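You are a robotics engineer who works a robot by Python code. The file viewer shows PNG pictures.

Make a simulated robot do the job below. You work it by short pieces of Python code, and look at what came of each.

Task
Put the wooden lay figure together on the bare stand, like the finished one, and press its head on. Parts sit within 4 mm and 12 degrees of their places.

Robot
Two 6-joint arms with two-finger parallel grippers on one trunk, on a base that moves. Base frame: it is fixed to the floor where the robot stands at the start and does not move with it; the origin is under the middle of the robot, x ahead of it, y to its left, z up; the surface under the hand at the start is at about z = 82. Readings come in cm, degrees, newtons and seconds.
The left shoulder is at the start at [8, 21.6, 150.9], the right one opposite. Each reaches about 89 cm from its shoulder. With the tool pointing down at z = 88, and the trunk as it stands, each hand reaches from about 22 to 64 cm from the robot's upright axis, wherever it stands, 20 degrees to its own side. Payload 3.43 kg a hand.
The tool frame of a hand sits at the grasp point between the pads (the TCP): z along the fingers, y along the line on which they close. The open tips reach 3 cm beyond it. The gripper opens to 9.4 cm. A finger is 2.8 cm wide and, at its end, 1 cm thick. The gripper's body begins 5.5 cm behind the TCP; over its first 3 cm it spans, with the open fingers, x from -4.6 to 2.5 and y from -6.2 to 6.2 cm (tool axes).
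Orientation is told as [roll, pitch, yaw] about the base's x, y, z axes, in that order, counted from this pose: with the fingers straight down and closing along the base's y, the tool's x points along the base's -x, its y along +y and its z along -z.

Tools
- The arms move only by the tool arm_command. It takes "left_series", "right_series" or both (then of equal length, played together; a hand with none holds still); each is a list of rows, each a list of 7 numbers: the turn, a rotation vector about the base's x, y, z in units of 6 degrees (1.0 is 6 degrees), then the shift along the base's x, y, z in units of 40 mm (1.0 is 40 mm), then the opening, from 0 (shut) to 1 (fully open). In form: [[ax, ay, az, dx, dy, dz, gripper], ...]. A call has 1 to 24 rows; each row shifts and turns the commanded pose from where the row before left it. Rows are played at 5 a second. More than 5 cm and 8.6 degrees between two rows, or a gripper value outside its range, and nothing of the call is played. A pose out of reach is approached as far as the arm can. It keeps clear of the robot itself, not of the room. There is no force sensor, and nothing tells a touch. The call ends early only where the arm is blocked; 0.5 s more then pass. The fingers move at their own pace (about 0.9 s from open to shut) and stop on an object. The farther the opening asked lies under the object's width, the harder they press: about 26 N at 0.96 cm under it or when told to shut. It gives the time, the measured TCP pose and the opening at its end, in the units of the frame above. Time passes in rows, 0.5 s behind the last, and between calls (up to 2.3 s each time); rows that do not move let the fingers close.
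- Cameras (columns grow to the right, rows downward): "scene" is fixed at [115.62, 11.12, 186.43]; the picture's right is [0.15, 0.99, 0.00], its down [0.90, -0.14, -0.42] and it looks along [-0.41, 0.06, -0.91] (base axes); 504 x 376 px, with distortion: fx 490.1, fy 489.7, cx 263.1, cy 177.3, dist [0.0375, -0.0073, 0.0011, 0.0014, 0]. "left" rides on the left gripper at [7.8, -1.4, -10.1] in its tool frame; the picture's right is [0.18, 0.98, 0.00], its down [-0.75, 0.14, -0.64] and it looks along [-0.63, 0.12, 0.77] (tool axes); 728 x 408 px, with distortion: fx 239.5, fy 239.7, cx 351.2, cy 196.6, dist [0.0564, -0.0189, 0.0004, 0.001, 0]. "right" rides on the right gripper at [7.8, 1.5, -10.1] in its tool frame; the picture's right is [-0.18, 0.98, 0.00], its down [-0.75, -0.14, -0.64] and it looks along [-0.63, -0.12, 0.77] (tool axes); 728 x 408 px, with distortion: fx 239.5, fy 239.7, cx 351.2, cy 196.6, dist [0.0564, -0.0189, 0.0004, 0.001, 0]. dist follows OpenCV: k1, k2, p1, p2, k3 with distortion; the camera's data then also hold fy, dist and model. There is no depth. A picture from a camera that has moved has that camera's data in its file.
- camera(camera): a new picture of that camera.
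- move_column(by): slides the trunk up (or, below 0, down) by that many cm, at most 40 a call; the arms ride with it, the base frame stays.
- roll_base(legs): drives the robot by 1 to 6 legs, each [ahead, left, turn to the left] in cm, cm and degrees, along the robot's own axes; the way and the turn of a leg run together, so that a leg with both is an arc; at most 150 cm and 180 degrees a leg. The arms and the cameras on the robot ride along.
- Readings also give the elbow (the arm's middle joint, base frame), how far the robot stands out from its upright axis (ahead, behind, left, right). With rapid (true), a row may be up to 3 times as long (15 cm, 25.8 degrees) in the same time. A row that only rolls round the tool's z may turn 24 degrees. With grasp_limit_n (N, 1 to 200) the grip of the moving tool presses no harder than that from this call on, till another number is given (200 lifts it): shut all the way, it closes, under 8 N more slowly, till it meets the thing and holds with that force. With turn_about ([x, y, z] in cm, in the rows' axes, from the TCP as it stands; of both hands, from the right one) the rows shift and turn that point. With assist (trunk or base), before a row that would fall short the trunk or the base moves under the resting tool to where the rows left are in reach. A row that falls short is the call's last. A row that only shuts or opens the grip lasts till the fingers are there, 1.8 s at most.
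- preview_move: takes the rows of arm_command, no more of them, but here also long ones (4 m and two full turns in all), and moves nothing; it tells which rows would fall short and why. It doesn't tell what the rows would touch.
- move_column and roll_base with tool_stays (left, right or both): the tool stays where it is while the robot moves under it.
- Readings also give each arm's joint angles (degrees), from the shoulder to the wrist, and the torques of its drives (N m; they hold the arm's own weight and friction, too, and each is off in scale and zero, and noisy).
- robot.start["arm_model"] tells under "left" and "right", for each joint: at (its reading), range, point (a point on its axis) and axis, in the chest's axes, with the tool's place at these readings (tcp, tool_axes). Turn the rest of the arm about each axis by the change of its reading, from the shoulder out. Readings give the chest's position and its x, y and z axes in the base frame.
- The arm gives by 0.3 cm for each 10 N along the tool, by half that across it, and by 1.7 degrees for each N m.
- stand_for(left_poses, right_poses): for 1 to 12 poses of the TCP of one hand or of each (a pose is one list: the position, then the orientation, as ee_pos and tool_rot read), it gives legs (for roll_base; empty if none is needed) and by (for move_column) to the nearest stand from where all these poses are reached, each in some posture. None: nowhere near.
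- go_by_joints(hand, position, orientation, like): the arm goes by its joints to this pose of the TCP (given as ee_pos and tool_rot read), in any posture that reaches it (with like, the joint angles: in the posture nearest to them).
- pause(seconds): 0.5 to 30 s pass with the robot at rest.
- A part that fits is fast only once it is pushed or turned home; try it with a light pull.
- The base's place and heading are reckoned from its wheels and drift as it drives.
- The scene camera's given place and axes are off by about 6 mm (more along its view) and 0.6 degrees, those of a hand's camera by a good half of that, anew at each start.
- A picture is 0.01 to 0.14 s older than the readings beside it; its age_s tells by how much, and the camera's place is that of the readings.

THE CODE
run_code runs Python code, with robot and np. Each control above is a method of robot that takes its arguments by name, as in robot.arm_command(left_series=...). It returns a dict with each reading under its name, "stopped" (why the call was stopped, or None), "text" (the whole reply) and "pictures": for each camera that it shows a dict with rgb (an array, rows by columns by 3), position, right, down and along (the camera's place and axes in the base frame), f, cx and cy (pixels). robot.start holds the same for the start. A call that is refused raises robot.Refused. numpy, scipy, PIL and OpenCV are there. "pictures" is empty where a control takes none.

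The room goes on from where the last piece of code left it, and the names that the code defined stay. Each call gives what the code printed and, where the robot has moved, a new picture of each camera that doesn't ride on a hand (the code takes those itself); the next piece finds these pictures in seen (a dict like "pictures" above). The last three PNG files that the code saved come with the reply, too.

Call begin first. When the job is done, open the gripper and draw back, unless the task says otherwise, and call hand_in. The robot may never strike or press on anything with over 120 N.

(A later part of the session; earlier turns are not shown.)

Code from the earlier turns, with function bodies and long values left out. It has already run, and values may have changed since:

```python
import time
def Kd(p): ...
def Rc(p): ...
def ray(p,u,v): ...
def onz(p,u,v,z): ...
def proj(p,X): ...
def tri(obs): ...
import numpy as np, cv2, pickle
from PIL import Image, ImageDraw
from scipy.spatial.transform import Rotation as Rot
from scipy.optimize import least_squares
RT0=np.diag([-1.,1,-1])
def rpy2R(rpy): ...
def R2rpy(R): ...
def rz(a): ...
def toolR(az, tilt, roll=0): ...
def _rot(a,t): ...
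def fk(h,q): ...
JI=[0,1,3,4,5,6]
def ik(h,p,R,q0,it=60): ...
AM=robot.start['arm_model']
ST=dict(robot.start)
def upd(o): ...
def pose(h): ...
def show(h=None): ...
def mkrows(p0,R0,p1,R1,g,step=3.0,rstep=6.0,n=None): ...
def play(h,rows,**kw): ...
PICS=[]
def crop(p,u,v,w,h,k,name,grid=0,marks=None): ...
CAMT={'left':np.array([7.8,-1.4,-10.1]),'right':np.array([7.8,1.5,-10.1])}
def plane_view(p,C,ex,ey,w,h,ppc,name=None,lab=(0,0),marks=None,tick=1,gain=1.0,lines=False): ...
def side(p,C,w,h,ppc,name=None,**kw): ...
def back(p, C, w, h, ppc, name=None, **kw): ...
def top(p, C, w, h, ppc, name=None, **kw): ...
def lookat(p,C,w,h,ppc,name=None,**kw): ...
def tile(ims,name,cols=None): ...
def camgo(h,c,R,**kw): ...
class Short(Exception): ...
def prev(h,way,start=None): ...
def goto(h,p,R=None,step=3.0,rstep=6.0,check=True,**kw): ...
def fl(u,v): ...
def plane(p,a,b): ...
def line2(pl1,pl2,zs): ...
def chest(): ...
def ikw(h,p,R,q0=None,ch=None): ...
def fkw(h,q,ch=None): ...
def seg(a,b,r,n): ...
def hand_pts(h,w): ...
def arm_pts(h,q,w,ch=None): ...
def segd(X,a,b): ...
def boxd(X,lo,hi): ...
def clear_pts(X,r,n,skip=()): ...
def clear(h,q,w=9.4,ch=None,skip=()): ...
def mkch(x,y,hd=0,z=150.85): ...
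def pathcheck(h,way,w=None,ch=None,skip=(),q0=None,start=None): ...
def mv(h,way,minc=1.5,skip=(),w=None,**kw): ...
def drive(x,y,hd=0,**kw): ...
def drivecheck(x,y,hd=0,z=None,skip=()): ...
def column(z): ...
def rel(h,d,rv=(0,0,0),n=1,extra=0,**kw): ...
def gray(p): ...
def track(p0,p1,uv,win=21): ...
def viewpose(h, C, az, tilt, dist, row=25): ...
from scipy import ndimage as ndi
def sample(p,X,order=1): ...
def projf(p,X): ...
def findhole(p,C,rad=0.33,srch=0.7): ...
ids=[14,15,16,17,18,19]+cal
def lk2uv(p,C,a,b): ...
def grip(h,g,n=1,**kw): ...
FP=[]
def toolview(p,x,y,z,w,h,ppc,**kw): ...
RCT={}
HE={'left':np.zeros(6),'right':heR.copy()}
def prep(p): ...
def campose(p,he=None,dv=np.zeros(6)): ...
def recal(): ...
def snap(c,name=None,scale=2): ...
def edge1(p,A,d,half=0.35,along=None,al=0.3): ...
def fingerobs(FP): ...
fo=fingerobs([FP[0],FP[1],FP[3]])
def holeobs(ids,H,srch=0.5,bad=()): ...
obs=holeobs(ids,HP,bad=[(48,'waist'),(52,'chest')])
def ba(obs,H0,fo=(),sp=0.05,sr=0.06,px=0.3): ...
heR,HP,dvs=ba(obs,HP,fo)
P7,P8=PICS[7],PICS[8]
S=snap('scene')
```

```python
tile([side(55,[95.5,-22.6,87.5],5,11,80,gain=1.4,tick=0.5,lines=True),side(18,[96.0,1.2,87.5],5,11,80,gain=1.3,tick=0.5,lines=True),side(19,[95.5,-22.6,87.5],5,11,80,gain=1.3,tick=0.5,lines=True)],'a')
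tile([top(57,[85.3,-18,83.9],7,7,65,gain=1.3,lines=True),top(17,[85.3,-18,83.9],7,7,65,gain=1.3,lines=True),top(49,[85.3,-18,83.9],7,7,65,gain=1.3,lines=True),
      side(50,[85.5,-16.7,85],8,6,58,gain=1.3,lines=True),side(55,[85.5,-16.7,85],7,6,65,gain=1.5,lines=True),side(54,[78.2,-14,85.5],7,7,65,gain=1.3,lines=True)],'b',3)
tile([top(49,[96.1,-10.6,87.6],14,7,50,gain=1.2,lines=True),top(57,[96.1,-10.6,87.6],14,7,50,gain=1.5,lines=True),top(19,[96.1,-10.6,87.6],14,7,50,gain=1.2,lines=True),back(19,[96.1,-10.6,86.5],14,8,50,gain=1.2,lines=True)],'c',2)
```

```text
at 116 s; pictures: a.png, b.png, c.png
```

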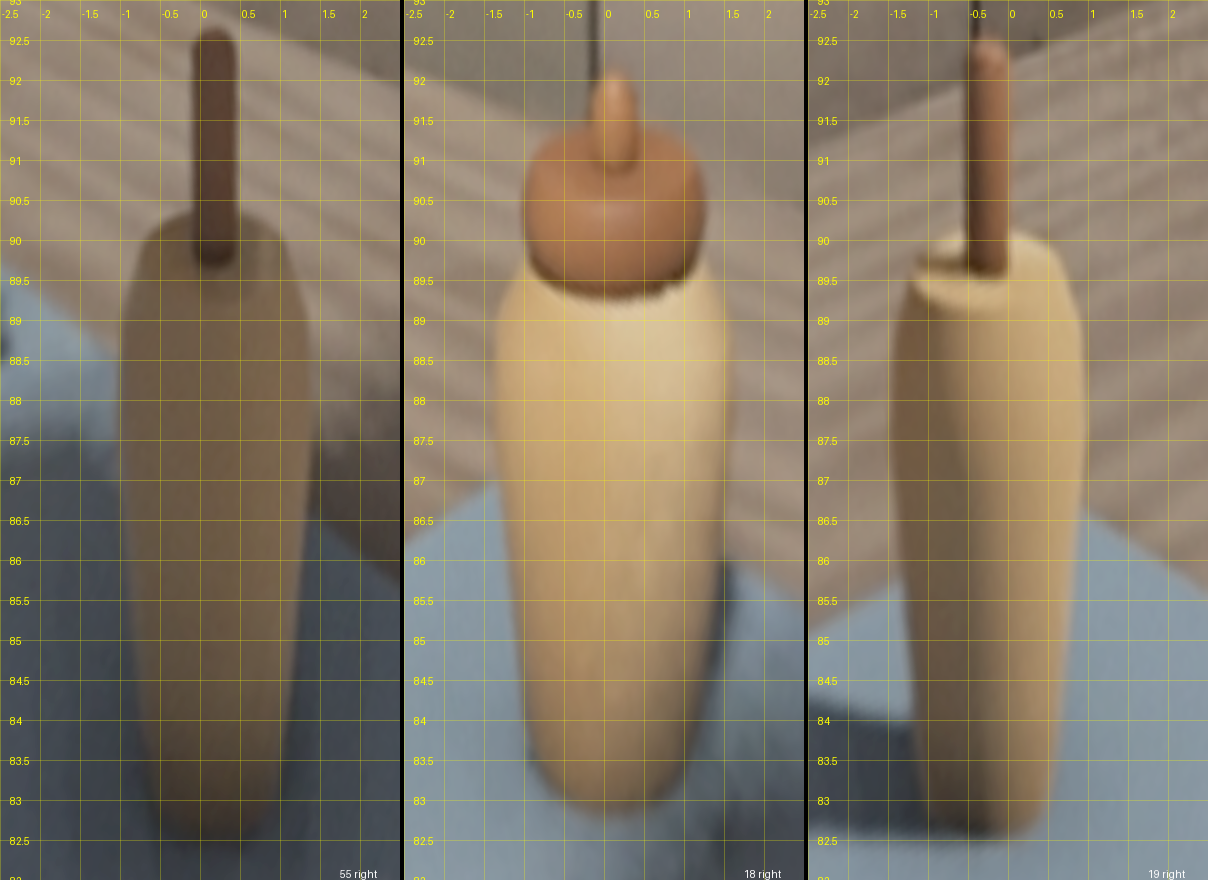

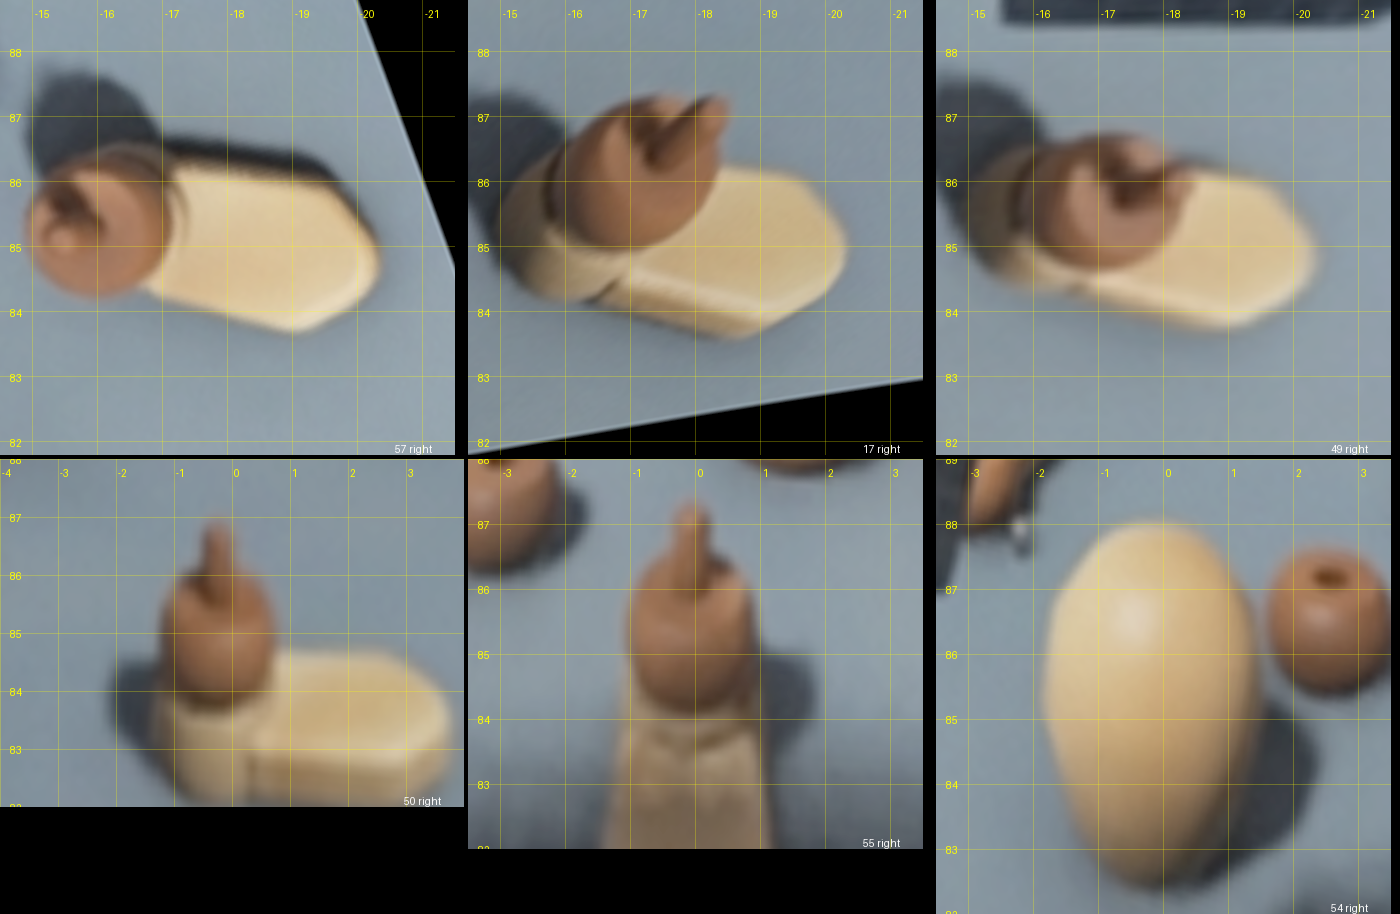

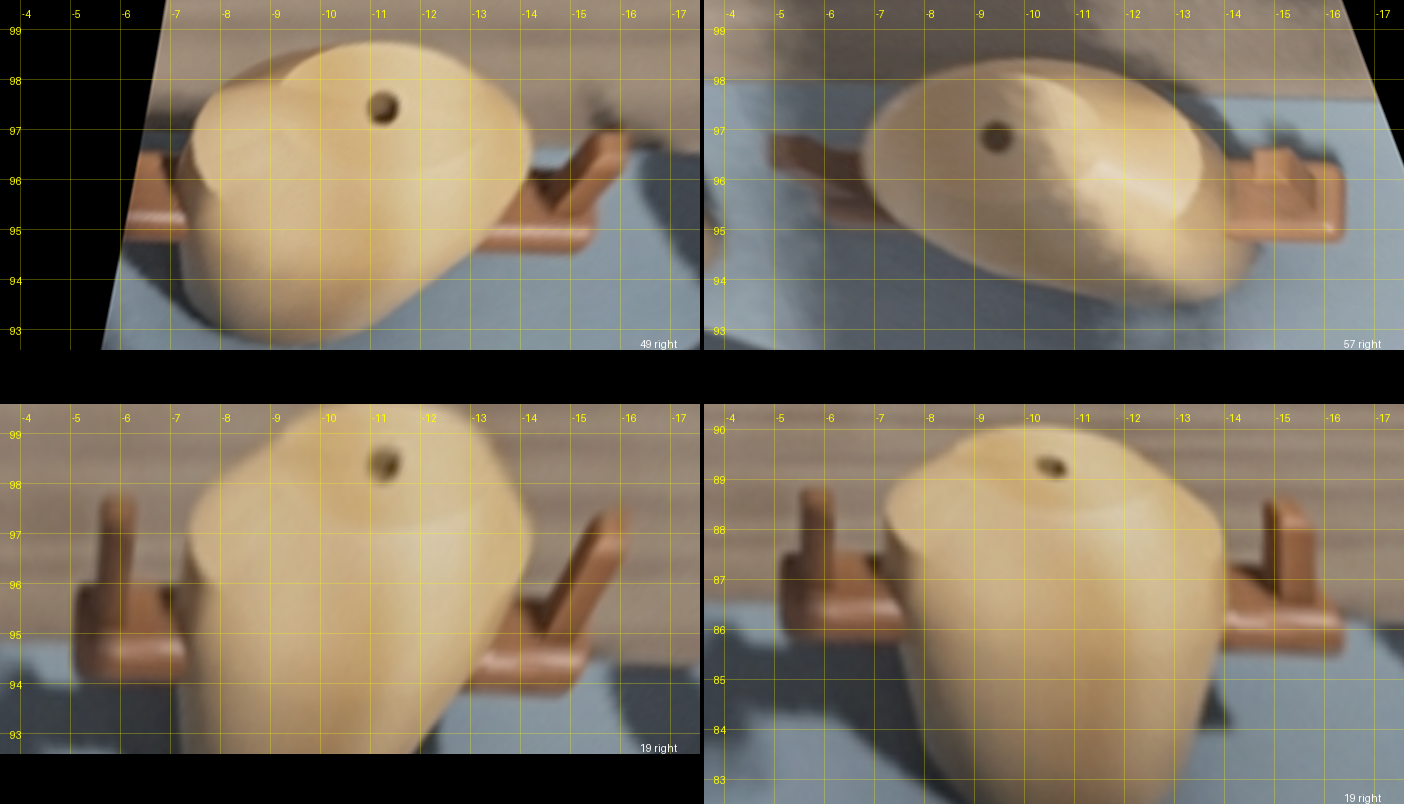

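```python
from scipy.spatial import ConvexHull
def rev(prof,n=32,ell=(1,1),c=(0,0)):
    a=np.arange(n)*2*np.pi/n
    return np.vstack([np.stack([c[0]+r*ell[0]*np.cos(a),c[1]+r*ell[1]*np.sin(a),np.full(n,z)],1) for z,r in prof])
def ball(zc,r,z0,z1,n=7): 
    return [(z,np.sqrt(max(r*r-(z-zc)**2,1e-4))) for z in zc+r*np.sin(np.linspace(np.arcsin(np.clip((z0-zc)/r,-1,1)),np.arcsin(np.clip((z1-zc)/r,-1,1)),n))]
def peg(z0,z1,r,c=(0,0)): return rev([(z0,r),(z1-0.25,r),(z1-0.1,r*0.78),(z1,r*0.35)],20,c=c)
def box(x0,x1,y0,y1,z0,z1): return np.array([[x,y,z] for x in(x0,x1) for y in(y0,y1) for z in(z0,z1)],float)
def sqpeg(z0,z1,a,c=(0,0),ch=0.07):
    V=[]
    for z,s in((z0,a),(z1-0.12,a),(z1,a-0.1)):
        V+=[[c[0]+sx*(s-ch*k),c[1]+sy*(s-ch*(1-k)),z] for sx in(-1,1) for sy in(-1,1) for k in(0,1)]
    return np.array(V)
def prof(P,zs,pre='r'): return [(z,P[pre+str(i)]) for i,z in enumerate(zs)]
SH={}
SH['foot']=(dict(rh=1.15,rh2=1.08,hh=1.3,zb=1.95,rb=1.02,H=2.65,T=3.65,rp=.28,L=4.0,L2=2.9,W=1.2,W0=1.02,hf=.9),
  lambda P:[(rev([(0,P['rh']),(P['hh'],P['rh2'])]),'L'),(rev(ball(P['zb'],P['rb'],P['hh'],P['H'])),'D'),(peg(P['H'],P['T'],P['rp']),'D'),
   (np.array([[x,sy*y,z] for x,y in((0.55,P['W0']),(P['L2'],P['W']),(P['L']-0.3,0.58),(P['L'],0.2)) for sy in(-1,1) for z in(0,P['hf'])]),'L')])
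SH['shin']=(dict(r0=.85,r1=1.03,r2=1.19,r3=1.22,r4=1.15,r5=.95,H=6.75,T=9.5,rp=.28),
  lambda P:[(rev(prof(P,[0,2.2,4.3,5.2,6.0,P['H']])),'L'),(peg(P['H'],P['T'],P['rp']),'D')])
SH['knee']=(dict(r0=.95,r1=1.15,r2=1.2,H=1.6),lambda P:[(rev([(0,P['r0']),(P['H']/4,P['r1']),(P['H']/2,P['r2']),(P['H']*.75,P['r1']),(P['H'],P['r0'])]),'D')])
SH['waist']=(dict(r0=1.65,r1=1.85,r2=1.9,H=2.05),SH['knee'][1])
SH['neck']=(dict(r0=.85,H=1.4),lambda P:[(rev([(0,P['r0']),(P['H'],P['r0'])]),'D')])
SH['thigh']=(dict(r0=1.0,r1=1.25,r2=1.47,r3=1.48,r4=1.12,hb=6.3,b0=1.05,b1=1.2,b2=1.0,H=7.5,T=8.5,rp=.28),
  lambda P:[(rev(prof(P,[0,2.1,4.2,5.3,P['hb']])),'L'),(rev([(P['hb'],P['b0']),((P['hb']*2+P['H'])/3,P['b1']),((P['hb']+2*P['H'])/3,P['b1']),(P['H'],P['b2'])]),'D'),(peg(P['H'],P['T'],P['rp']),'D')])
SH['head']=(dict(r0=.8,r1=1.3,r2=1.58,r3=1.68,r4=1.5,r5=1.0,r6=.3,H=4.9,e=1.0),lambda P:[(rev(prof(P,[0,0.9,1.9,2.9,3.9,P['H']-0.3,P['H']]),ell=(P['e'],1)),'L')])
SH['chest']=(dict(r0=2.05,r1=2.75,r2=3.15,r3=3.4,r4=2.0,z3=5.0,H=6.25,e=.62,ys=5.7,zs0=3.0,zs=3.6,ws=.85,yp=4.7,T=5.25,a=.34),
  lambda P:[(rev(prof(P,[0,1.2,3.0,P['z3'],P['H']]),48,ell=(P['e'],1)),'L')]+[pc for s in(-1,1) for pc in((box(-P['ws'],P['ws'],s*2.5,s*P['ys'],P['zs0'],P['zs']),'D'),(sqpeg(P['zs'],P['T'],P['a'],(0,s*P['yp'])),'D'))])
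SH['pelvis']=(dict(r0=3.25,r1=3.55,r2=3.3,r3=2.45,H=3.85,e=.55),lambda P:[(rev(prof(P,[0,1.0,2.5,P['H']]),48,ell=(P['e'],1)),'L')])
def _ua(P):
    body=rev([(1.0,P['r0']),(2.3,P['r1']),(3.8,P['r2']),(P['L']-0.8,P['r3'])],24)[:,[2,1,0]]+[0,0,P['zc']]
    return [(rev(ball(P['zs'],P['rs'],0,P['zs']+P['rs']*0.98,9)),'D'),(body,'L'),(rev(ball(P['ze'],P['re'],max(0.0,P['ze']-P['re']*0.95),P['H'],9),c=(P['L'],0)),'D'),(sqpeg(P['H'],P['T'],P['a'],(P['L'],0)),'D')]
SH['uarm']=(dict(r0=.78,r1=.97,r2=.93,r3=.72,zc=1.0,L=6.4,zs=1.0,rs=1.2,ze=1.0,re=1.0,H=1.7,T=2.8,a=.3),_ua)
SH['farm']=(dict(r0=.8,r1=1.03,r2=.95,r3=.72,hb=4.85,b0=.68,b1=.82,b2=.62,H=5.8,T=6.8,a=.3),
  lambda P:[(rev(prof(P,[0,1.4,3.0,P['hb']])),'L'),(rev([(P['hb'],P['b0']),((P['hb']*2+P['H'])/3,P['b1']),((P['hb']+2*P['H'])/3,P['b1']),(P['H'],P['b2'])]),'D'),(sqpeg(P['H'],P['T'],P['a']),'D')])
def _hand(P):
    th=np.vstack([rev([(-.2,.05),(0,.22),(.2,.05)],8)+[0,y,z] for y,z in((0.65,1.55),(P['ty'],P['tz']))])
    return [(rev([(0,P['c0']),(P['hc'],P['c1'])]),'L'),(rev(prof(P,[P['hc'],2.2,3.2,P['H']]),ell=(P['e'],1)),'L'),(th,'L')]
SH['hand']=(dict(c0=.78,c1=.9,hc=1.35,r0=.85,r1=1.05,r2=.95,r3=.5,H=3.95,e=.5,ty=1.55,tz=2.65),_hand)
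SH['stand']=(dict(R=7.0,rr=.28,T=32.5,yp=2.2,hp=.75,rp=.28),lambda P:[(rev([(-1.8,P['R']),(-0.2,P['R']),(0,P['R']-0.25)],64),'K'),(peg(0,P['T'],P['rr']),'S'),(peg(0,P['hp'],P['rp'],(0,-P['yp'])),'S'),(peg(0,P['hp'],P['rp'],(0,P['yp'])),'S')])
def pieces(shape,P=None): return SH[shape][1](P or SH[shape][0])
def gripper_pieces(w):
    L=[box(-4.8,-2.4,-1.5,1.5,-11,-5.9),box(-2.55,2.55,-6.3,6.3,-12,-5.45),rev([(-22,3.6),(-12,3.6)],12),box(7.3,10,-3,3,-12.6,-10.6)]
    for s in(-1,1):
        L+=[box(-1.5,1.5,s*(w/2-0.07),s*(w/2+1.07),-1,3.05),box(-1.5,1.5,s*(w/2-0.07),s*(w/2+1.52),-5.5,0.2),box(-1.7,1.7,s*(w/2-0.2),s*(w/2+1.8),-5.5,-4.1)]
    return L
_HC={}
def hull_eq(V):
    k=V.round(3).tobytes()
    if k not in _HC:
        if len(_HC)>3000: _HC.clear()
        _HC[k]=np.unique(ConvexHull(V).equations.round(5),axis=0)
    return _HC[k]
def blocked(o,X,V,R,t,eps=0.03):
    E=hull_eq(V);ol=R.T@(o-t);D=(X-t)@R-ol
    c=V.mean(0);rad=np.linalg.norm(V-c,axis=1).max();L=np.linalg.norm(D,axis=1);U=D/L[:,None]
    tt=np.clip(U@(c-ol),0,L);near=np.linalg.norm(ol+U*tt[:,None]-c,axis=1)<rad
    out=np.zeros(len(X),bool)
    if not near.any(): return out
    a=E[:,:3]@ol+E[:,3]+eps;b=D[near]@E[:,:3].T
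    with np.errstate(divide='ignore',invalid='ignore'): T=-a[None,:]/b
    t0=np.where(b<0,T,-np.inf).max(1);t1=np.where(b>0,T,np.inf).min(1)
    out[near]=(np.maximum(t0,0)<np.minimum(t1,1));return out
def outline(cam,W,ds=2.0):
    c=(W-cam['position'])@Rc(cam)
    if c[:,2].min()<1: return None
    xy=c[:,:2]/c[:,2:]*cam['f'];idx=ConvexHull(xy).vertices;A=xy[idx];B=np.roll(A,-1,0);L=np.linalg.norm(B-A,axis=1);cum=np.r_[0,np.cumsum(L)]
    s=np.arange(ds/2,cum[-1],ds);k=np.searchsorted(cum,s,'right')-1;t=(s-cum[k])/L[k];i=idx[k];j=np.roll(idx,-1)[k]
    t=t*c[i,2]/(t*c[i,2]+(1-t)*c[j,2]);return i,j,t
class Ob:
    def __init__(s,shape,pos,yaw=0,R=None,hand=None): s.shape=shape;s.pos=np.array(pos,float);s.R=rz(yaw) if R is None else np.array(R);s.hand=hand
    def copy(s): return Ob(s.shape,s.pos,R=s.R,hand=s.hand)
    @property
    def yaw(s): return np.degrees(np.arctan2(s.R[1,0]-s.R[0,1],s.R[0,0]+s.R[1,1]))
    @property
    def lean(s): return np.degrees(s.R[:2,2])
    def at(s,v): return s.pos+s.R@np.array(v,float)
    def __repr__(s): return '%s %s yaw %.1f lean %s%s'%(s.shape,s.pos,s.yaw,np.round(s.lean,1),' in '+s.hand if s.hand else '')
def search(p,uv,nrm,rng,cls):
    t=np.arange(-rng-2,rng+2.01,0.25);tg=np.stack([-nrm[:,1],nrm[:,0]],1)
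    if 'f32' not in p: p['f32']=p['rgb'].astype(np.float32)
    v=0
    for s_ in(-1,0,1):
        Q=(uv[:,None,:]+t[None,:,None]*nrm[:,None,:]+s_*0.8*tg[:,None,:]).astype(np.float32)
        v=v+cv2.remap(p['f32'],Q[...,0],Q[...,1],cv2.INTER_CUBIC,borderMode=cv2.BORDER_REPLICATE)/3
    g=np.linalg.norm(ndi.gaussian_filter1d(v,2.0,axis=1,order=1),axis=2)*4
    ch=np.log((v[...,0]+6)/(v[...,2]+6));ci=np.roll(ch,6,1);co=np.roll(ch,-6,1)
    wood=np.array([c in 'LD' for c in cls])[:,None]
    wt=np.where(wood,np.clip((ci-0.2)/0.25,0.05,1)*(0.35+np.clip(np.abs(ci-co)/0.25,0,1)),1)
    pk=(g>=np.roll(g,1,1))&(g>np.roll(g,-1,1))&(np.abs(t)<=rng)[None,:]
    sc=np.where(pk,np.minimum(g,30)*wt*np.exp(-0.5*(t/(0.8*rng))**2)[None,:],0);k=sc.argmax(1);r_=np.arange(len(k));kk=np.clip(k,1,len(t)-2)
    a,b,c=g[r_,kk-1],g[r_,kk],g[r_,kk+1];off=t[kk]+0.25*np.clip(0.5*(a-c)/np.minimum(a-2*b+c,-1e-6),-1,1)
    return off,np.clip((b*wt[r_,kk]-2.5)/10,0,1)*(sc.max(1)>0)
def handpose(p,h,cams=None):
    if p['cam']==h: return (cams or p)['tp'],(cams or p)['tR']
    return p['other'][:2]
def world(ob,p,cam=None):
    if ob.hand is None: return ob.pos,ob.R
    t,R=handpose(p,ob.hand,cam);return t+R@ob.pos,R@ob.R
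def fit(obs,pics,free,occl=(),shp=None,rngs=(6,4,2.5,2),dv=(0.05,0.06),he=None,use=None,verbose=True,ds=2.0,sig=0.6,extra=None,zr=None):
    # obs: dict name->Ob (changed in place); free: name->6 prior sigmas (0: fixed; cm, deg, in world axes); shp: shape->list of params
    pics=[PICS[p] if isinstance(p,(int,np.integer)) else p for p in pics];shp=shp or {};use=use or {};zr=zr or {}
    names=list(obs);sg=[];ix={}
    def add(key,s): ix[key]=np.arange(len(sg),len(sg)+len(s));sg.extend(s)
    for n in names: add(n,list(free.get(n,[0]*6)))
    for s_,ks in shp.items(): add('s'+s_,[0.25]*len(ks))
    for j,p in enumerate(pics): add(j,[dv[0]]*3+[dv[1]]*3 if p['cam']!='scene' else [0]*6)
    add('he',[.4]*3+[.4]*3 if he else [0]*6)
    sg=np.array(sg,float);act=sg>0;x=np.zeros(len(sg))
    ax={n:(np.eye(3) if obs[n].hand is None else handpose(pics[0],obs[n].hand)[1].T) for n in names}
    def state(x):
        Ps={s_:{**SH[s_][0],**{k:SH[s_][0][k]+d for k,d in zip(ks,x[ix['s'+s_]])}} for s_,ks in shp.items()}
        O={}
        for n in names:
            d=x[ix[n]];o=obs[n];Rd=Rot.from_rotvec(ax[n]@np.radians(d[3:])).as_matrix();O[n]=Ob(o.shape,o.pos+ax[n]@d[:3],R=Rd@o.R,hand=o.hand)
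        C=[p if p['cam']=='scene' else campose(p,HE[p['cam']]+(x[ix['he']] if he==p['cam'] else 0),x[ix[j]]) for j,p in enumerate(pics)]
        return O,Ps,C
    base={s_:pieces(s_) for s_ in {o.shape for o in obs.values()}}
    for rng in rngs:
        O,Ps,C=state(x);pc={s_:(pieces(s_,Ps[s_]) if s_ in Ps else base[s_]) for s_ in base};S_=[]
        for j,(p,cam) in enumerate(zip(pics,C)):
            occ=[]
            for n,o in O.items():
                t,R=world(o,p,cam);occ+=[((n,k),V,R,t) for k,(V,c) in enumerate(pc[o.shape])]
            for o in occl:
                t,R=world(o,p,cam);occ+=[(None,V,R,t) for V,c in pieces(o.shape)]
            if p['cam']!='scene': occ+=[(None,V,cam['tR'],cam['tp']) for m,V in enumerate(gripper_pieces(p['w'])) if m not in(0,2,3)]
            if 'other' in p: occ+=[(None,V,p['other'][1],p['other'][0]) for V in gripper_pieces(p['other'][2])]
            for n,o in O.items():
                t,R=world(o,p,cam);I=[];J=[];T=[];CL=[];X=[];N=[];off=0
                for k,(V,c) in enumerate(pc[o.shape]):
                    ol=outline(cam,V@R.T+t,ds) if (n not in use or k in use[n]) else None
                    if ol is not None and len(ol[0]):
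                        i,jj,tt=ol;W=V@R.T+t;Xs=W[i]+(W[jj]-W[i])*tt[:,None];uv=projf(cam,Xs);d=projf(cam,Xs+(W[jj]-W[i])*0.01)-uv;d/=np.linalg.norm(d,axis=1)[:,None]+1e-12
                        ok=(uv[:,0]>4)&(uv[:,0]<p['rgb'].shape[1]-5)&(uv[:,1]>4)&(uv[:,1]<p['rgb'].shape[0]-5)
                        if n in zr: ok&=(Xs[:,2]>zr[n][0])&(Xs[:,2]<zr[n][1])
                        for key,V2,R2,t2 in occ:
                            if key!=(n,k) and ok.any(): ok[ok]=~blocked(cam['position'],Xs[ok],V2,R2,t2,0.03 if key else 0.0)
                        I+=list(i[ok]+off);J+=list(jj[ok]+off);T+=list(tt[ok]);CL+=[c]*int(ok.sum());X.append(uv[ok]);N.append(np.stack([d[ok,1],-d[ok,0]],1))
                    off+=len(V)
                if len(I)>2:
                    uv=np.vstack(X);N=np.vstack(N);e,w=search(p,uv,N,rng,CL);S_.append((j,n,np.array(I),np.array(J),np.array(T),uv+N*e[:,None],N,w))
        def res(x):
            O,Ps,C=state(x);VV={s_:np.vstack([V for V,c in (pieces(s_,Ps[s_]) if s_ in Ps else base[s_])]) for s_ in base};r=[]
            for j,n,I,J,T,tg,N,w in S_:
                V=VV[O[n].shape];t,R=world(O[n],pics[j],C[j]);r.append(((projf(C[j],(V[I]+(V[J]-V[I])*T[:,None])@R.T+t)-tg)*N).sum(1))
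            return np.concatenate(r),(np.array(extra(O,C),float) if extra else np.zeros(0))
        w0=np.concatenate([s_[7] for s_ in S_]);r0,e0=res(x);ia=np.where(act)[0];Jm=np.zeros((len(r0),len(ia)));Je=np.zeros((len(e0),len(ia)))
        for c,i in enumerate(ia):
            y=x.copy();y[i]+=1e-3;r1,e1=res(y);Jm[:,c]=(r1-r0)/1e-3;Je[:,c]=(e1-e0)/1e-3
        dx=np.zeros(len(ia))
        for it in range(12):
            r=r0+Jm@dx;k=max(0.45,rng*0.6*(0.75**it));w=w0/(1+(r/k)**2)**(1 if it<6 else 2)/sig**2
            Hm=Jm.T@(Jm*w[:,None])+np.diag(1/sg[ia]**2)+Je.T@Je;dx=np.linalg.solve(Hm,-Jm.T@(w*r0)-x[ia]/sg[ia]**2-Je.T@e0)
        x[ia]+=dx
    O,Ps,C=state(x);sd=np.zeros(len(x));sd[ia]=np.sqrt(np.diag(np.linalg.inv(Hm)));r=r0+Jm@dx
    for n in names: obs[n].pos=O[n].pos;obs[n].R=O[n].R
    for s_ in Ps: SH[s_][0].update(Ps[s_])
    lab=np.concatenate([[s_[1]]*len(s_[7]) for s_ in S_]);info={'cams':C,'sd':{n:sd[ix[n]] for n in names},'he':x[ix['he']],'hesd':sd[ix['he']],'dv':[x[ix[j]] for j in range(len(pics))],'inl':{}}
    for n in names:
        m=(lab==n)&(w0>0.2);info['inl'][n]=float(np.mean(np.abs(r[m])<0.7)) if m.any() else 0
        if verbose: print(n,obs[n],'sd',sd[ix[n]],'n',m.sum(),'inl %.2f'%info['inl'][n])
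    if verbose:
        for s_ in Ps: print(s_,{k:round(float(v),2) for k,v in Ps[s_].items()})
    return info
def curves(cam,obs,occ=True):
    L=[]
    for o in obs:
        t,R=world(o,cam)
        for V,c in pieces(o.shape):
            W=V@R.T+t;ol=outline(cam,W,1.0)
            if ol is None or not len(ol[0]): continue
            i,j,tt=ol;X=W[i]+(W[j]-W[i])*tt[:,None];L.append(np.vstack([X,X[:1]]))
    return L
def ov(cam,obs,C,w,h,ppc,gain=1.3,fn=None,**kw):
    if isinstance(cam,(int,np.integer)): cam=PICS[cam]
    return (fn or lookat)(cam,C,w,h,ppc,marks=curves(cam,obs),gain=gain,**kw)
for p in PICS:
    if p['cam']!='scene' and 'w' not in p: p['w']=9.42
A={'foot':Ob('foot',[85.45,-16.35,83],-100),'shin':Ob('shin',[95.65,-22.4,83]),'knee':Ob('knee',[82.65,-11.44,83]),'thigh':Ob('thigh',[96.4,1.3,83]),'waist':Ob('waist',[89.02,-9.28,83]),
 'chest':Ob('chest',[96.14,-10.58,83],-2),'head':Ob('head',[78.1,-13.8,83]),'uarm':Ob('uarm',[81.8,0.2,83],-129),'hand':Ob('hand',[87.5,1.6,83],-10)}
t0=time.time()
idsA=[14,15,16,17,18,19,47,48,49,50,51,52,53,54,55,56,57,58,59]
for n in A:
    fit({n:A[n]},idsA,{n:[1,1,0.05,0,0,10 if n in('foot','chest','uarm','hand') else 0]},occl=[o for k,o in A.items() if k!=n],dv=(0,0),rngs=(8,5,3))
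print(time.time()-t0)
tile([ov(i,A.values(),[86,-10,85],32,20,22) for i in(16,55,17,52)],'a',2)
```

```text
foot foot [ 85.51 -16.38  83.11] yaw -102.8 lean [0. 0.] sd [0.   0.   0.01 0.   0.   0.17] n 1621 inl 0.58
shin shin [ 95.8  -22.54  82.92] yaw 0.0 lean [0. 0.] sd [0.   0.   0.01 0.   0.   0.  ] n 1178 inl 0.69
knee knee [ 82.64 -11.47  83.03] yaw 0.0 lean [0. 0.] sd [0.01 0.01 0.01 0.   0.   0.  ] n 551 inl 0.65
thigh thigh [96.54  1.38 83.13] yaw 0.0 lean [0. 0.] sd [0.01 0.   0.01 0.   0.   0.  ] n 1331 inl 0.59
waist waist [89.06 -9.26 82.91] yaw 0.0 lean [0. 0.] sd [0.01 0.01 0.01 0.   0.   0.  ] n 810 inl 0.74
chest chest [ 96.2  -10.56  83.03] yaw -1.7 lean [0. 0.] sd [0.01 0.   0.01 0.   0.   0.08] n 2117 inl 0.49
head head [ 78.08 -13.98  82.9 ] yaw 0.0 lean [0. 0.] sd [0.   0.01 0.01 0.   0.   0.  ] n 784 inl 0.69
uarm uarm [81.77  0.33 82.92] yaw -128.9 lean [0. 0.] sd [0.01 0.01 0.01 0.   0.   0.08] n 1315 inl 0.66
hand hand [87.62  1.75 82.96] yaw 1.8 lean [0. 0.] sd [0.01 0.01 0.02 0.   0.   0.6 ] n 622 inl 0.58
4.636108875274658
at 116 s; pictures: a.png
```

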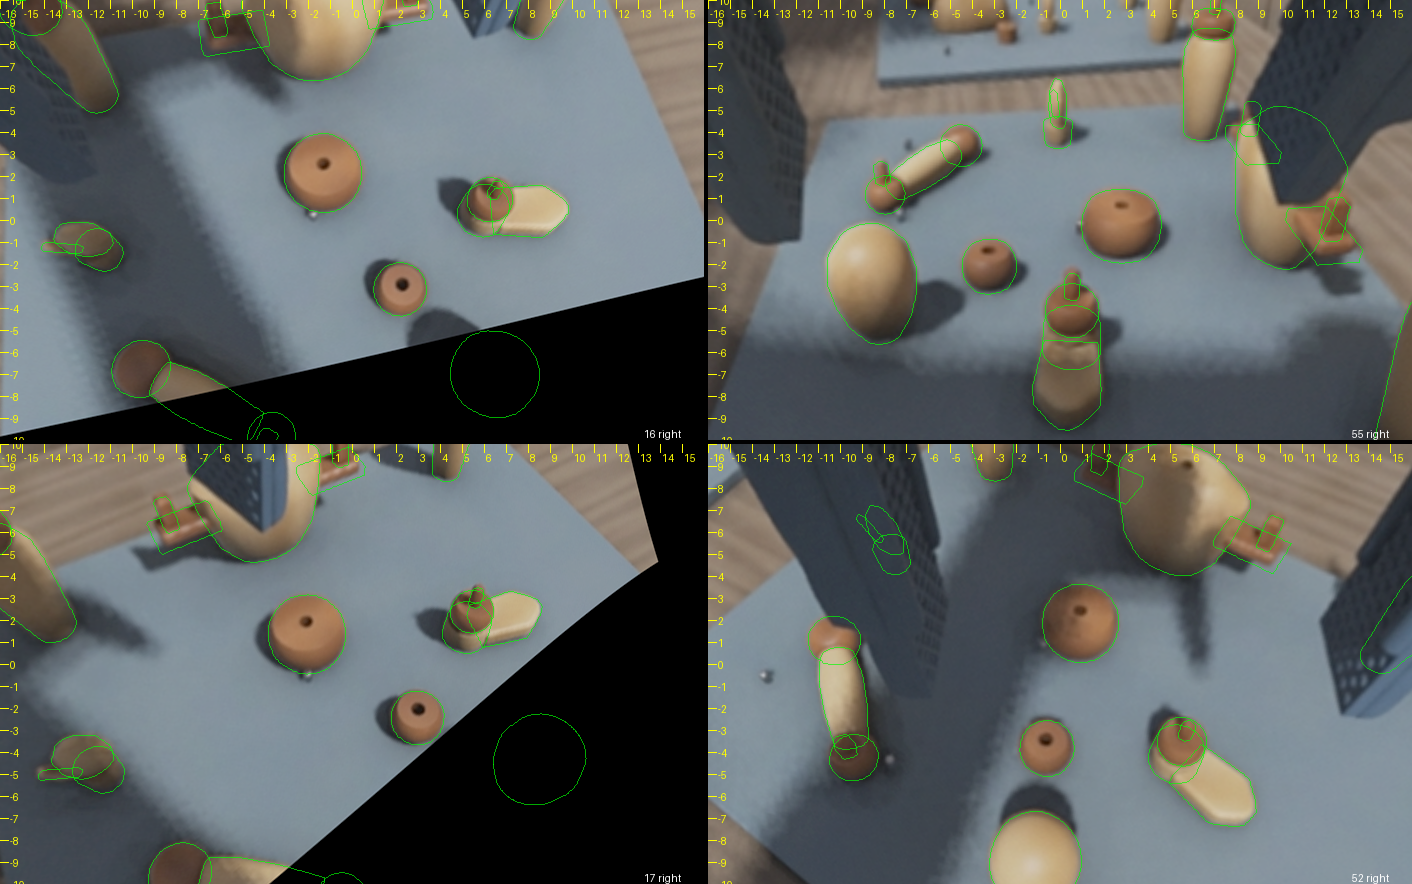

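```python
def adopt(pics,info):
    out=[]
    for c in info['cams']: out.append(c)
    return out
for o in A.values(): o.pos[2]=83.0
fr={n:[.3,.3,0.02,0,0,5 if n in('foot','chest','uarm','hand') else 0] for n in A}
t0=time.time()
for rep in range(2):
    info=fit(A,idsA,fr,rngs=(3,2),verbose=False,ds=3)
    CA=info['cams']
    for n in A:
        A[n].pos[2]=83.0
        fit({n:A[n]},CA,{n:[.3,.3,0,0,0,fr[n][5]]},occl=[o for k,o in A.items() if k!=n],dv=(0,0),rngs=(3,2,2),shp={n:list(SH[n][0])},verbose=rep==1)
print(time.time()-t0,np.std(info['dv'],0))
c={p['id']:p for p in CA}
tile([ov(c[55],[A['shin']],A['shin'].at([0,0,4.5]),5,10,45),ov(c[18],[A['thigh']],A['thigh'].at([0,0,4.5]),5,10,45),ov(c[54],[A['head']],A['head'].at([0,0,2.5]),5,7,55),ov(c[50],[A['foot']],A['foot'].at([1,0,1.5]),6,6,55),
      ov(c[56],[A['uarm']],A['uarm'].at([3,0,1]),8,9,42),ov(c[47],[A['uarm']],A['uarm'].at([3,0,1]),9.5,6,36),ov(c[47],[A['hand']],A['hand'].at([0,0,2]),5,5,65),ov(c[17],[A['foot']],A['foot'].at([1,0,1.5]),6,6,55)],'a',4)
tile([ov(c[19],[A['chest']],A['chest'].at([0,0,3]),13,9,50),ov(c[57],[A['chest']],A['chest'].at([0,0,3]),13,9,50)],'b')
```

```text
foot foot [ 85.5  -16.38  83.  ] yaw -102.7 lean [0. 0.] sd [0.   0.   0.   0.   0.   0.15] n 1563 inl 0.76
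foot {'rh': 1.03, 'rh2': 0.95, 'hh': 1.37, 'zb': 2.06, 'rb': 1.04, 'H': 2.73, 'T': 3.96, 'rp': 0.29, 'L': 3.94, 'L2': 2.93, 'W': 1.11, 'W0': 0.99, 'hf': 1.04}
shin shin [ 95.76 -22.55  83.  ] yaw 0.0 lean [0. 0.] sd [0. 0. 0. 0. 0. 0.] n 1175 inl 0.94
shin {'r0': 0.77, 'r1': 1.04, 'r2': 1.22, 'r3': 1.23, 'r4': 1.16, 'r5': 0.94, 'H': 6.65, 'T': 9.47, 'rp': 0.29}
knee knee [ 82.66 -11.44  83.  ] yaw 0.0 lean [0. 0.] sd [0.01 0.01 0.   0.   0.   0.  ] n 541 inl 0.83
knee {'r0': 0.89, 'r1': 1.15, 'r2': 1.21, 'H': 1.64}
thigh thigh [96.6   1.41 83.  ] yaw 0.0 lean [0. 0.] sd [0. 0. 0. 0. 0. 0.] n 1338 inl 0.85
thigh {'r0': 0.96, 'r1': 1.33, 'r2': 1.53, 'r3': 1.52, 'r4': 1.16, 'hb': 6.44, 'b0': 1.09, 'b1': 1.17, 'b2': 1.05, 'H': 7.59, 'T': 8.66, 'rp': 0.31}
waist waist [89.05 -9.26 83.  ] yaw 0.0 lean [0. 0.] sd [0.01 0.   0.   0.   0.   0.  ] n 791 inl 0.91
waist {'r0': 1.61, 'r1': 1.83, 'r2': 1.9, 'H': 1.99}
chest chest [ 96.18 -10.58  83.  ] yaw -2.0 lean [0. 0.] sd [0.   0.   0.   0.   0.   0.05] n 2142 inl 0.83
chest {'r0': 2.01, 'r1': 2.69, 'r2': 3.16, 'r3': 3.3, 'r4': 2.01, 'z3': 5.22, 'H': 6.21, 'e': 0.6, 'ys': 5.42, 'zs0': 3.22, 'zs': 3.79, 'ws': 0.71, 'yp': 4.7, 'T': 5.45, 'a': 0.36}
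head head [ 78.08 -13.97  83.  ] yaw 0.0 lean [0. 0.] sd [0. 0. 0. 0. 0. 0.] n 778 inl 0.85
head {'r0': 0.36, 'r1': 1.29, 'r2': 1.58, 'r3': 1.68, 'r4': 1.42, 'r5': 0.92, 'r6': 0.3, 'H': 4.84, 'e': 1.01}
uarm uarm [81.75  0.3  83.  ] yaw -128.8 lean [0. 0.] sd [0.01 0.01 0.   0.   0.   0.06] n 1243 inl 0.89
uarm {'r0': 0.78, 'r1': 0.96, 'r2': 0.91, 'r3': 0.73, 'zc': 0.95, 'L': 6.27, 'zs': 0.95, 'rs': 1.18, 'ze': 0.9, 're': 1.04, 'H': 1.59, 'T': 2.76, 'a': 0.24}
hand hand [87.61  1.72 83.  ] yaw -1.2 lean [0. 0.] sd [0.01 0.01 0.   0.   0.   0.93] n 601 inl 0.78
hand {'c0': 0.7, 'c1': 0.79, 'hc': 1.29, 'r0': 0.75, 'r1': 1.04, 'r2': 0.97, 'r3': 0.42, 'H': 3.92, 'e': 0.52, 'ty': 1.61, 'tz': 2.51}
17.758965015411377 [0.04 0.04 0.04 0.04 0.02 0.04]
at 116 s; pictures: a.png, b.png
```

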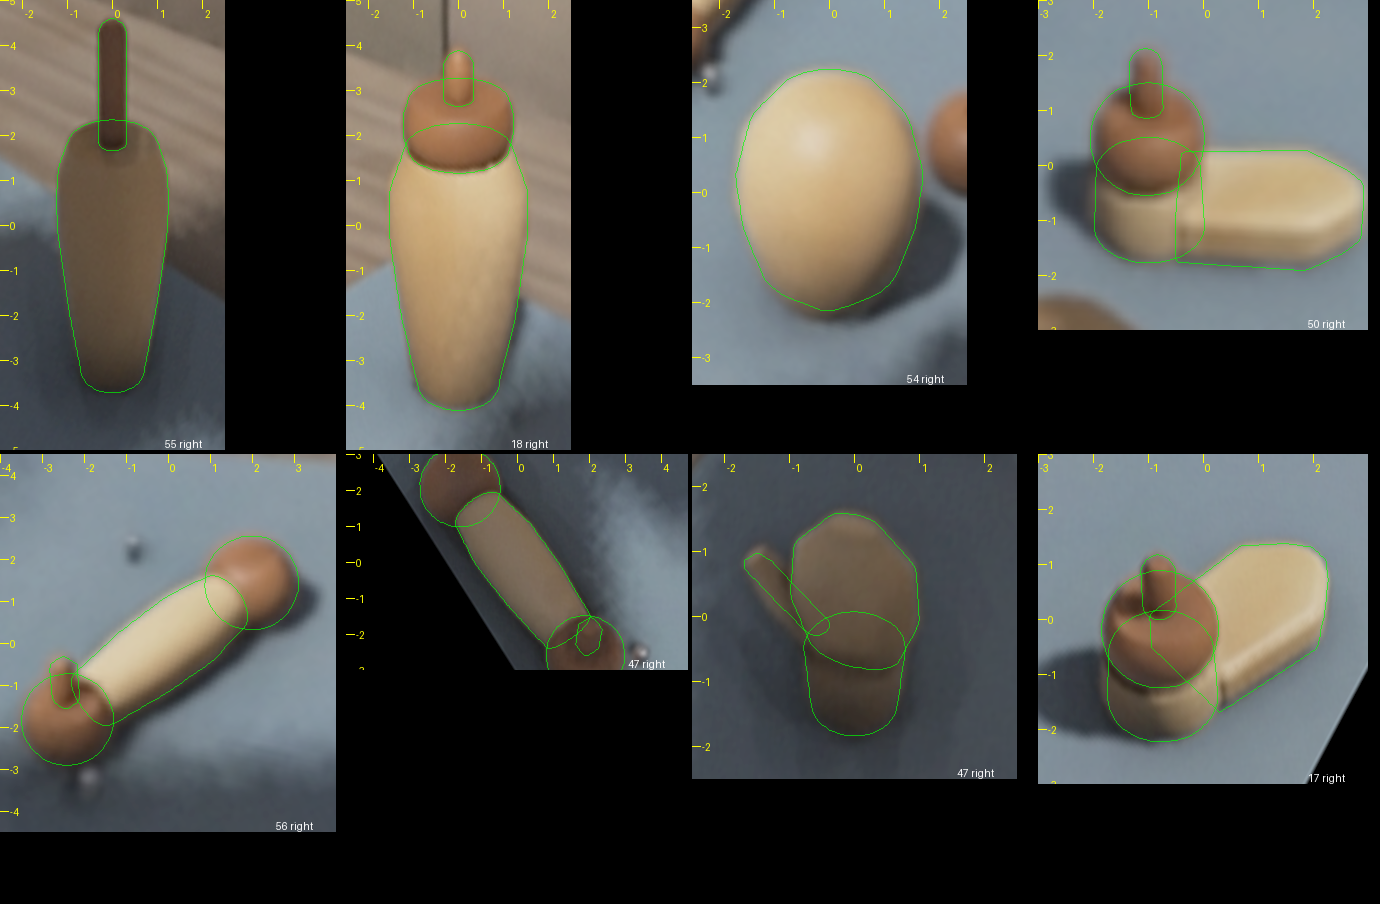

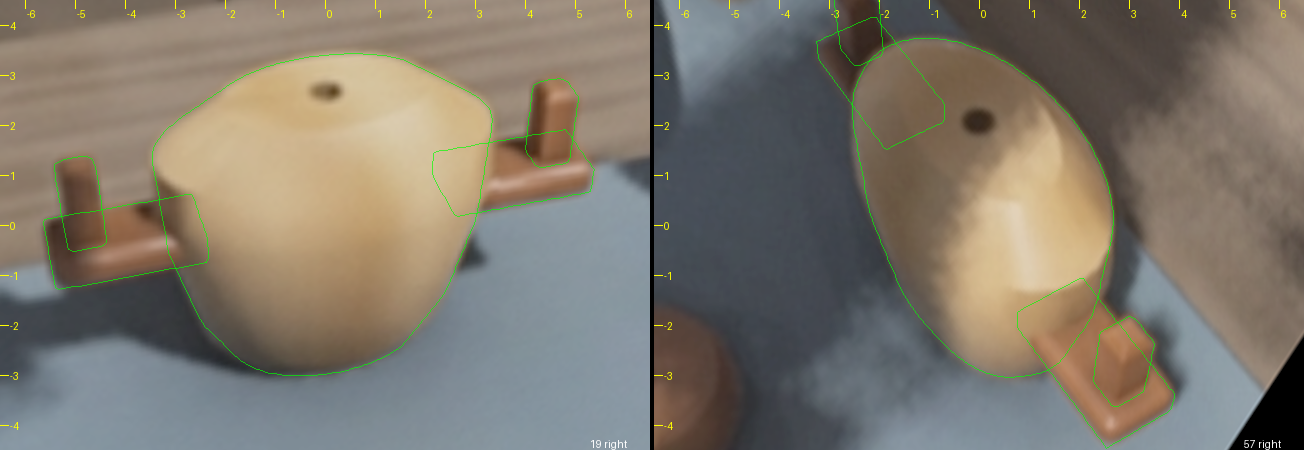

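```python
GEO={}
for h in('left','right'):
    q=np.zeros(7);t,R,P,Ax=fk(h,q);GEO[h]=dict(sh=P[1],u=P[3]-P[1],f=P[5]-P[3],Ax=Ax,R0=R,s1=np.sign(Ax[0][2]));print(h,P,Ax,R)
```

```text
left [[  7.97  21.55  10.21]
 [  7.97  21.55   0.02]
 [  7.97  21.55 -10.85]
 [ 11.68  21.55 -36.22]
 [  7.98  21.56 -46.39]
 [  7.99  21.55 -67.98]
 [  7.99  21.56 -74.98]] [[-0. -0.  1.]
 [-0. -1. -0.]
 [ 0.  0.  0.]
 [-0. -1. -0.]
 [-0. -0.  1.]
 [-0. -1. -0.]
 [-0. -0.  1.]] [[-1.  0.  0.]
 [ 0.  1.  0.]
 [-0.  0. -1.]]
right [[  7.97 -21.58  10.21]
 [  7.97 -21.58   0.02]
 [  7.98 -21.58 -10.85]
 [ 11.68 -21.57 -36.22]
 [  7.98 -21.57 -46.39]
 [  7.99 -21.57 -67.98]
 [  7.99 -21.57 -74.98]] [[ 0.  0. -1.]
 [ 0. -1. -0.]
 [ 0.  0.  0.]
 [ 0. -1. -0.]
 [ 0.  0. -1.]
 [ 0. -1. -0.]
 [ 0.  0. -1.]] [[-1. -0.  0.]
 [-0.  1.  0.]
 [-0.  0. -1.]]
at 116 s; pictures: none, as the robot has not moved
```

```python
import itertools,math
def ry(a): a=math.radians(a);return np.array([[math.cos(a),0,math.sin(a)],[0,1,0],[-math.sin(a),0,math.cos(a)]])
def rz(a): a=math.radians(a);return np.array([[math.cos(a),-math.sin(a),0],[math.sin(a),math.cos(a),0],[0,0,1.]])
def toolR(az,tilt,roll=0): return rz(az)@ry(-tilt)@RT0@rz(roll)
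def wrap(a): return (a+180)%360-180
def aik(h,p,R,ch,flip=False):
    c,Ac=ch;p=Ac.T@(np.array(p,float)-c);R=Ac.T@R;g=GEO[h];d=p-20.5*R[:,2]-g['sh']
    yaw=math.degrees(math.atan2(d[1],d[0]));rho=math.hypot(d[0],d[1]);D2=d@d;Lu,Lf=36.43,31.97
    cg=(D2-Lu*Lu-Lf*Lf)/(2*Lu*Lf)
    if abs(cg)>1: return None,-99
    ga=math.acos(cg);q4=math.degrees(ga)+5.84+6.63;q2=math.degrees(math.atan2(rho,-d[2])-math.atan2(Lf*math.sin(ga),Lu+Lf*math.cos(ga)))-5.84
    M=(rz(yaw)@ry(-(q2+q4))).T@R@RT0;b=math.degrees(math.acos(np.clip(M[2,2],-1,1)));q5=math.degrees(math.atan2(M[1,2],M[0,2]));q7=math.degrees(math.atan2(M[2,1],-M[2,0]));q6=-b
    if flip: q5=wrap(q5+180);q7=wrap(q7+180);q6=b
    q=np.array([g['s1']*yaw,q2,0,q4,q5,q6,q7]);rg=np.array(AM[h]['range']);m=np.minimum(q-rg[:,0],rg[:,1]-q)[JI].min()
    m=min(m,math.degrees(ga)-14,abs(q6)-8)
    e=np.array([36.43*math.sin(math.radians(q2+5.84))*math.cos(math.radians(yaw)),36.43*math.sin(math.radians(q2+5.84))*math.sin(math.radians(yaw))])+g['sh'][:2]
    m=min(m,3*max(abs(e[1])-18.5,e[0]-14))
    return q,m
print(aik('right',*pose('right'),chest()),ST['right_joint angles'])
def ev(h,p,R,ch,w=4,skip=()):
    q,m=aik(h,p,R,ch)
    if m<0: return m,(-99,),q
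    return m,clear(h,q,w,ch,skip)[0],q
RODXY=np.array([58.5,-0.4])
def gp(C,az,tilt,off=(0,0,1.5)):
    R=toolR(az,tilt);return np.array(C,float)-R@np.array(off,float),R
def camat(h,c,az,tilt):
    R=toolR(az,tilt);return np.array(c,float)-R@CAMT[h],R
for name,zs,tl in (('foot',86,57),('thigh',101,57),('rodtop',121,45),('hand',123,20)):
    best=[]
    for bx,by,cz in itertools.product((-8,-4,0,4,8,12),(-16,-12,-8,-4,0,4),(115,122,129,136,143,150.8)):
        ch=mkch(bx,by,0,cz);m=min(aik('right',*gp([58.5,0,zs+dz],93,tl),ch)[1] for dz in(0,4))
        m2=min(aik('left',*camat('left',[39,2,zs+dz],15,t_),ch)[1] for dz,t_ in((3,45),(6,35)))
        best.append((round(min(m,m2),1),round(m),round(m2),bx,by,cz))
    print(name,sorted(best)[::-1][:12])
```

```text
(array([  12.83,   22.36,    0.  ,  100.07,  -10.9 , -111.1 ,   37.21]), np.float64(3.8974688609576162)) [12.8, 22.3, 0.0, 100.3, 10.9, -111.3, -37.1]
foot [(np.float64(17.3), 22, 17, 8, -8, 143), (np.float64(16.9), 20, 17, 8, -4, 143), (np.float64(16.9), 19, 17, 8, -8, 136), (np.float64(16.3), 18, 16, 8, -4, 136), (np.float64(15.5), 18, 16, -8, 0, 122), (np.float64(15.3), 25, 15, 8, -12, 143), (np.float64(15.1), 22, 15, 8, -12, 136), (np.float64(14.8), 15, 17, -8, 4, 122), (np.float64(14.6), 15, 18, 12, 0, 150.8), (np.float64(14.5), 20, 15, 8, -8, 129), (14.2, 14, 21, 12, -4, 150.8), (np.float64(14.1), 19, 14, 8, 0, 143)]
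thigh [(np.float64(16.9), 19, 17, 8, -8, 150.8), (np.float64(16.3), 18, 16, 8, -4, 150.8), (np.float64(15.7), 17, 16, -8, 0, 136), (np.float64(15.1), 22, 15, 8, -12, 150.8), (np.float64(14.3), 21, 14, -8, -4, 136), (np.float64(14.0), 14, 16, -8, 4, 136), (np.float64(13.9), 20, 14, 8, -8, 143), (np.float64(13.3), 17, 13, 8, 0, 150.8), (np.float64(13.2), 14, 13, 12, -16, 150.8), (np.float64(12.4), 19, 12, 8, -4, 143), (np.float64(12.2), 24, 12, -8, -8, 136), (np.float64(12.0), 22, 12, 8, -12, 143)]
rodtop [(np.float64(8.9), 23, 9, -8, -16, 150.8), (np.float64(8.4), 19, 8, -8, -12, 150.8), (np.float64(8.1), 15, 8, -8, -8, 150.8), (np.float64(8.0), 8, 8, -8, 0, 150.8), (np.float64(7.9), 12, 8, -8, -4, 150.8), (np.float64(5.8), 18, 6, -4, -16, 150.8), (np.float64(5.5), 5, 8, -8, 4, 150.8), (np.float64(5.3), 14, 5, -4, -12, 150.8), (np.float64(4.9), 11, 5, -4, -8, 150.8), (np.float64(4.5), 8, 5, -4, -4, 150.8), (np.float64(4.4), 4, 4, -4, 0, 150.8), (np.float64(3.2), 15, 3, 0, -16, 150.8)]
hand [(np.float64(5.6), 13, 6, -8, -16, 150.8), (np.float64(5.2), 9, 5, -8, -12, 150.8), (np.float64(4.2), 4, 5, -8, -8, 150.8), (np.float64(2.2), 6, 2, -4, -16, 150.8), (np.float64(1.5), 1, 2, -4, -12, 150.8), (np.float64(0.5), 1, 5, -8, -4, 150.8), (np.float64(-0.8), 0, -1, 0, -16, 150.8), (np.float64(-2.3), -2, 1, -4, -8, 150.8), (np.float64(-2.6), -3, 5, -8, 0, 150.8), (np.float64(-4.0), -4, -1, 0, -12, 150.8), (np.float64(-4.7), -5, -3, 4, -16, 150.8), (np.float64(-5.1), -5, 6, -8, 4, 150.8)]
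at 116 s; pictures: none, as the robot has not moved
```

```python
_aik=aik
def aik(h,p,R,ch,flip=False):
    q,m=_aik(h,p,R,ch,flip)
    if q is not None: q[[4,6]]*=GEO[h]['s1']
    return q,m
def snap(c,name=None,scale=2):
    o=robot.camera(camera=c);p=dict(o['pictures'][c]);p['cam']=c
    p['base']=list(ST['robot x, y, heading']);p['chest']=list(ST['chest position']);p['id']=len(PICS);PICS.append(p)
    if c!='scene':
        p['tp'],p['tR']=pose(c);p['q']=list(ST[c+'_joint angles']);p['w']=ST[c+'_gripper_width'];prep(p);p.update(campose(p))
        oh='left' if c=='right' else 'right';p['other']=(*pose(oh),ST[oh+'_gripper_width'])
    if name:
        im=Image.fromarray(p['rgb'] if c=='scene' else p['rgb'][::-1,::-1]);im.resize((im.width*scale,im.height*scale),Image.LANCZOS).save(name+'.png')
    return p
def sdrive(x,y,hd=0,minc=4):
    c=drivecheck(x,y,hd);print(c)
    if min(v[0] for v in c.values())<minc: raise Short('drive clearance')
    return drive(x,y,hd)
def scolumn(z,minc=3):
    c,_=chest();r=drivecheck(c[0],c[1],ST['robot x, y, heading'][2],z)
    if min(v[0] for v in r.values())<minc: raise Short('column clearance %s'%r)
    column(z)
scolumn(143)
sdrive(4,-8)
idsS=[]
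for C,az,tilt,dist in [([58.5,0,86],95,35,23),([58.5,0,86],60,35,23),([58.5,0,86],20,35,23),([58.5,0,104],20,50,26),([58.5,0,113],20,45,25),([58.5,0,113],60,45,24),([58.5,0,113],95,45,24),([58.5,0,100],110,45,25)]:
    p_,R_=viewpose('right',C,az,tilt,dist,27)
    try: c=mv('right',[(p_,R_)],minc=3);p=snap('right');idsS.append(p['id']);print(p['id'],c)
    except Short as e: print('skip',az,tilt,p_,str(e)[:170])
stand=Ob('stand',[58.6,-0.2,84],3)
tile([ov(i,[stand],[58.6,0,100],22,40,15,fn=side,tick=2) for i in idsS],'a',4)
```

```text
Traceback (most recent call last):
  File "code29", line 24, in <module>
    scolumn(143)
    ~~~~~~~^^^^^
  File "code29", line 22, in scolumn
    if min(v[0] for v in r.values())<minc: raise Short('column clearance %s'%r)
                                           ^^^^^^^^^^^^^^^^^^^^^^^^^^^^^^^^^^^^
Short: column clearance {'left': (2.95, 'green', 'finger'), 'right': (12.44, 'head', 'finger')}
at 116 s; pictures: none, as the robot has not moved
```

```python
scolumn(143,minc=2)
sdrive(4,-8)
idsS=[]
for C,az,tilt,dist in [([58.5,0,86],95,35,23),([58.5,0,86],60,35,23),([58.5,0,86],20,35,23),([58.5,0,104],20,50,26),([58.5,0,113],20,45,25),([58.5,0,113],60,45,24),([58.5,0,113],95,45,24),([58.5,0,100],110,45,25)]:
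    p_,R_=viewpose('right',C,az,tilt,dist,27)
    try: c=mv('right',[(p_,R_)],minc=3);p=snap('right');idsS.append(p['id']);print(p['id'],c)
    except Short as e: print('skip',az,tilt,p_,str(e)[:170])
stand=Ob('stand',[58.6,-0.2,84],3)
tile([ov(i,[stand],[58.6,0,100],22,40,15,fn=side,tick=2) for i in idsS],'a',4)
```

```text
{'left': (6.62, 'green', 'finger'), 'right': (16.41, 'head', 'finger')}
base [3.66, -7.78, -0.0] [4.37, -7.66, 142.91]
65 (6.04, 'stand', 'finger')
66 (6.05, 'stand', 'finger')
67 (6.02, 'stand', 'finger')
68 (6.67, 'rod', 'finger')
69 (9.05, 'rod', 'finger')
70 (8.16, 'rod', 'finger')
skip 95 45 [ 60.86 -10.04 118.78] model: [(7.68, 'rod', 'finger'), (21.38, 'fR', 'finger'), (21.85, 'farms', 'finger')] e=0.94 jump=4.6 q=[  -5.68   35.52    0.     94.87   52.43 -115.    -58.65]
71 (7.84, 'rod', 'finger')
at 134 s; pictures: scene, a.png
```

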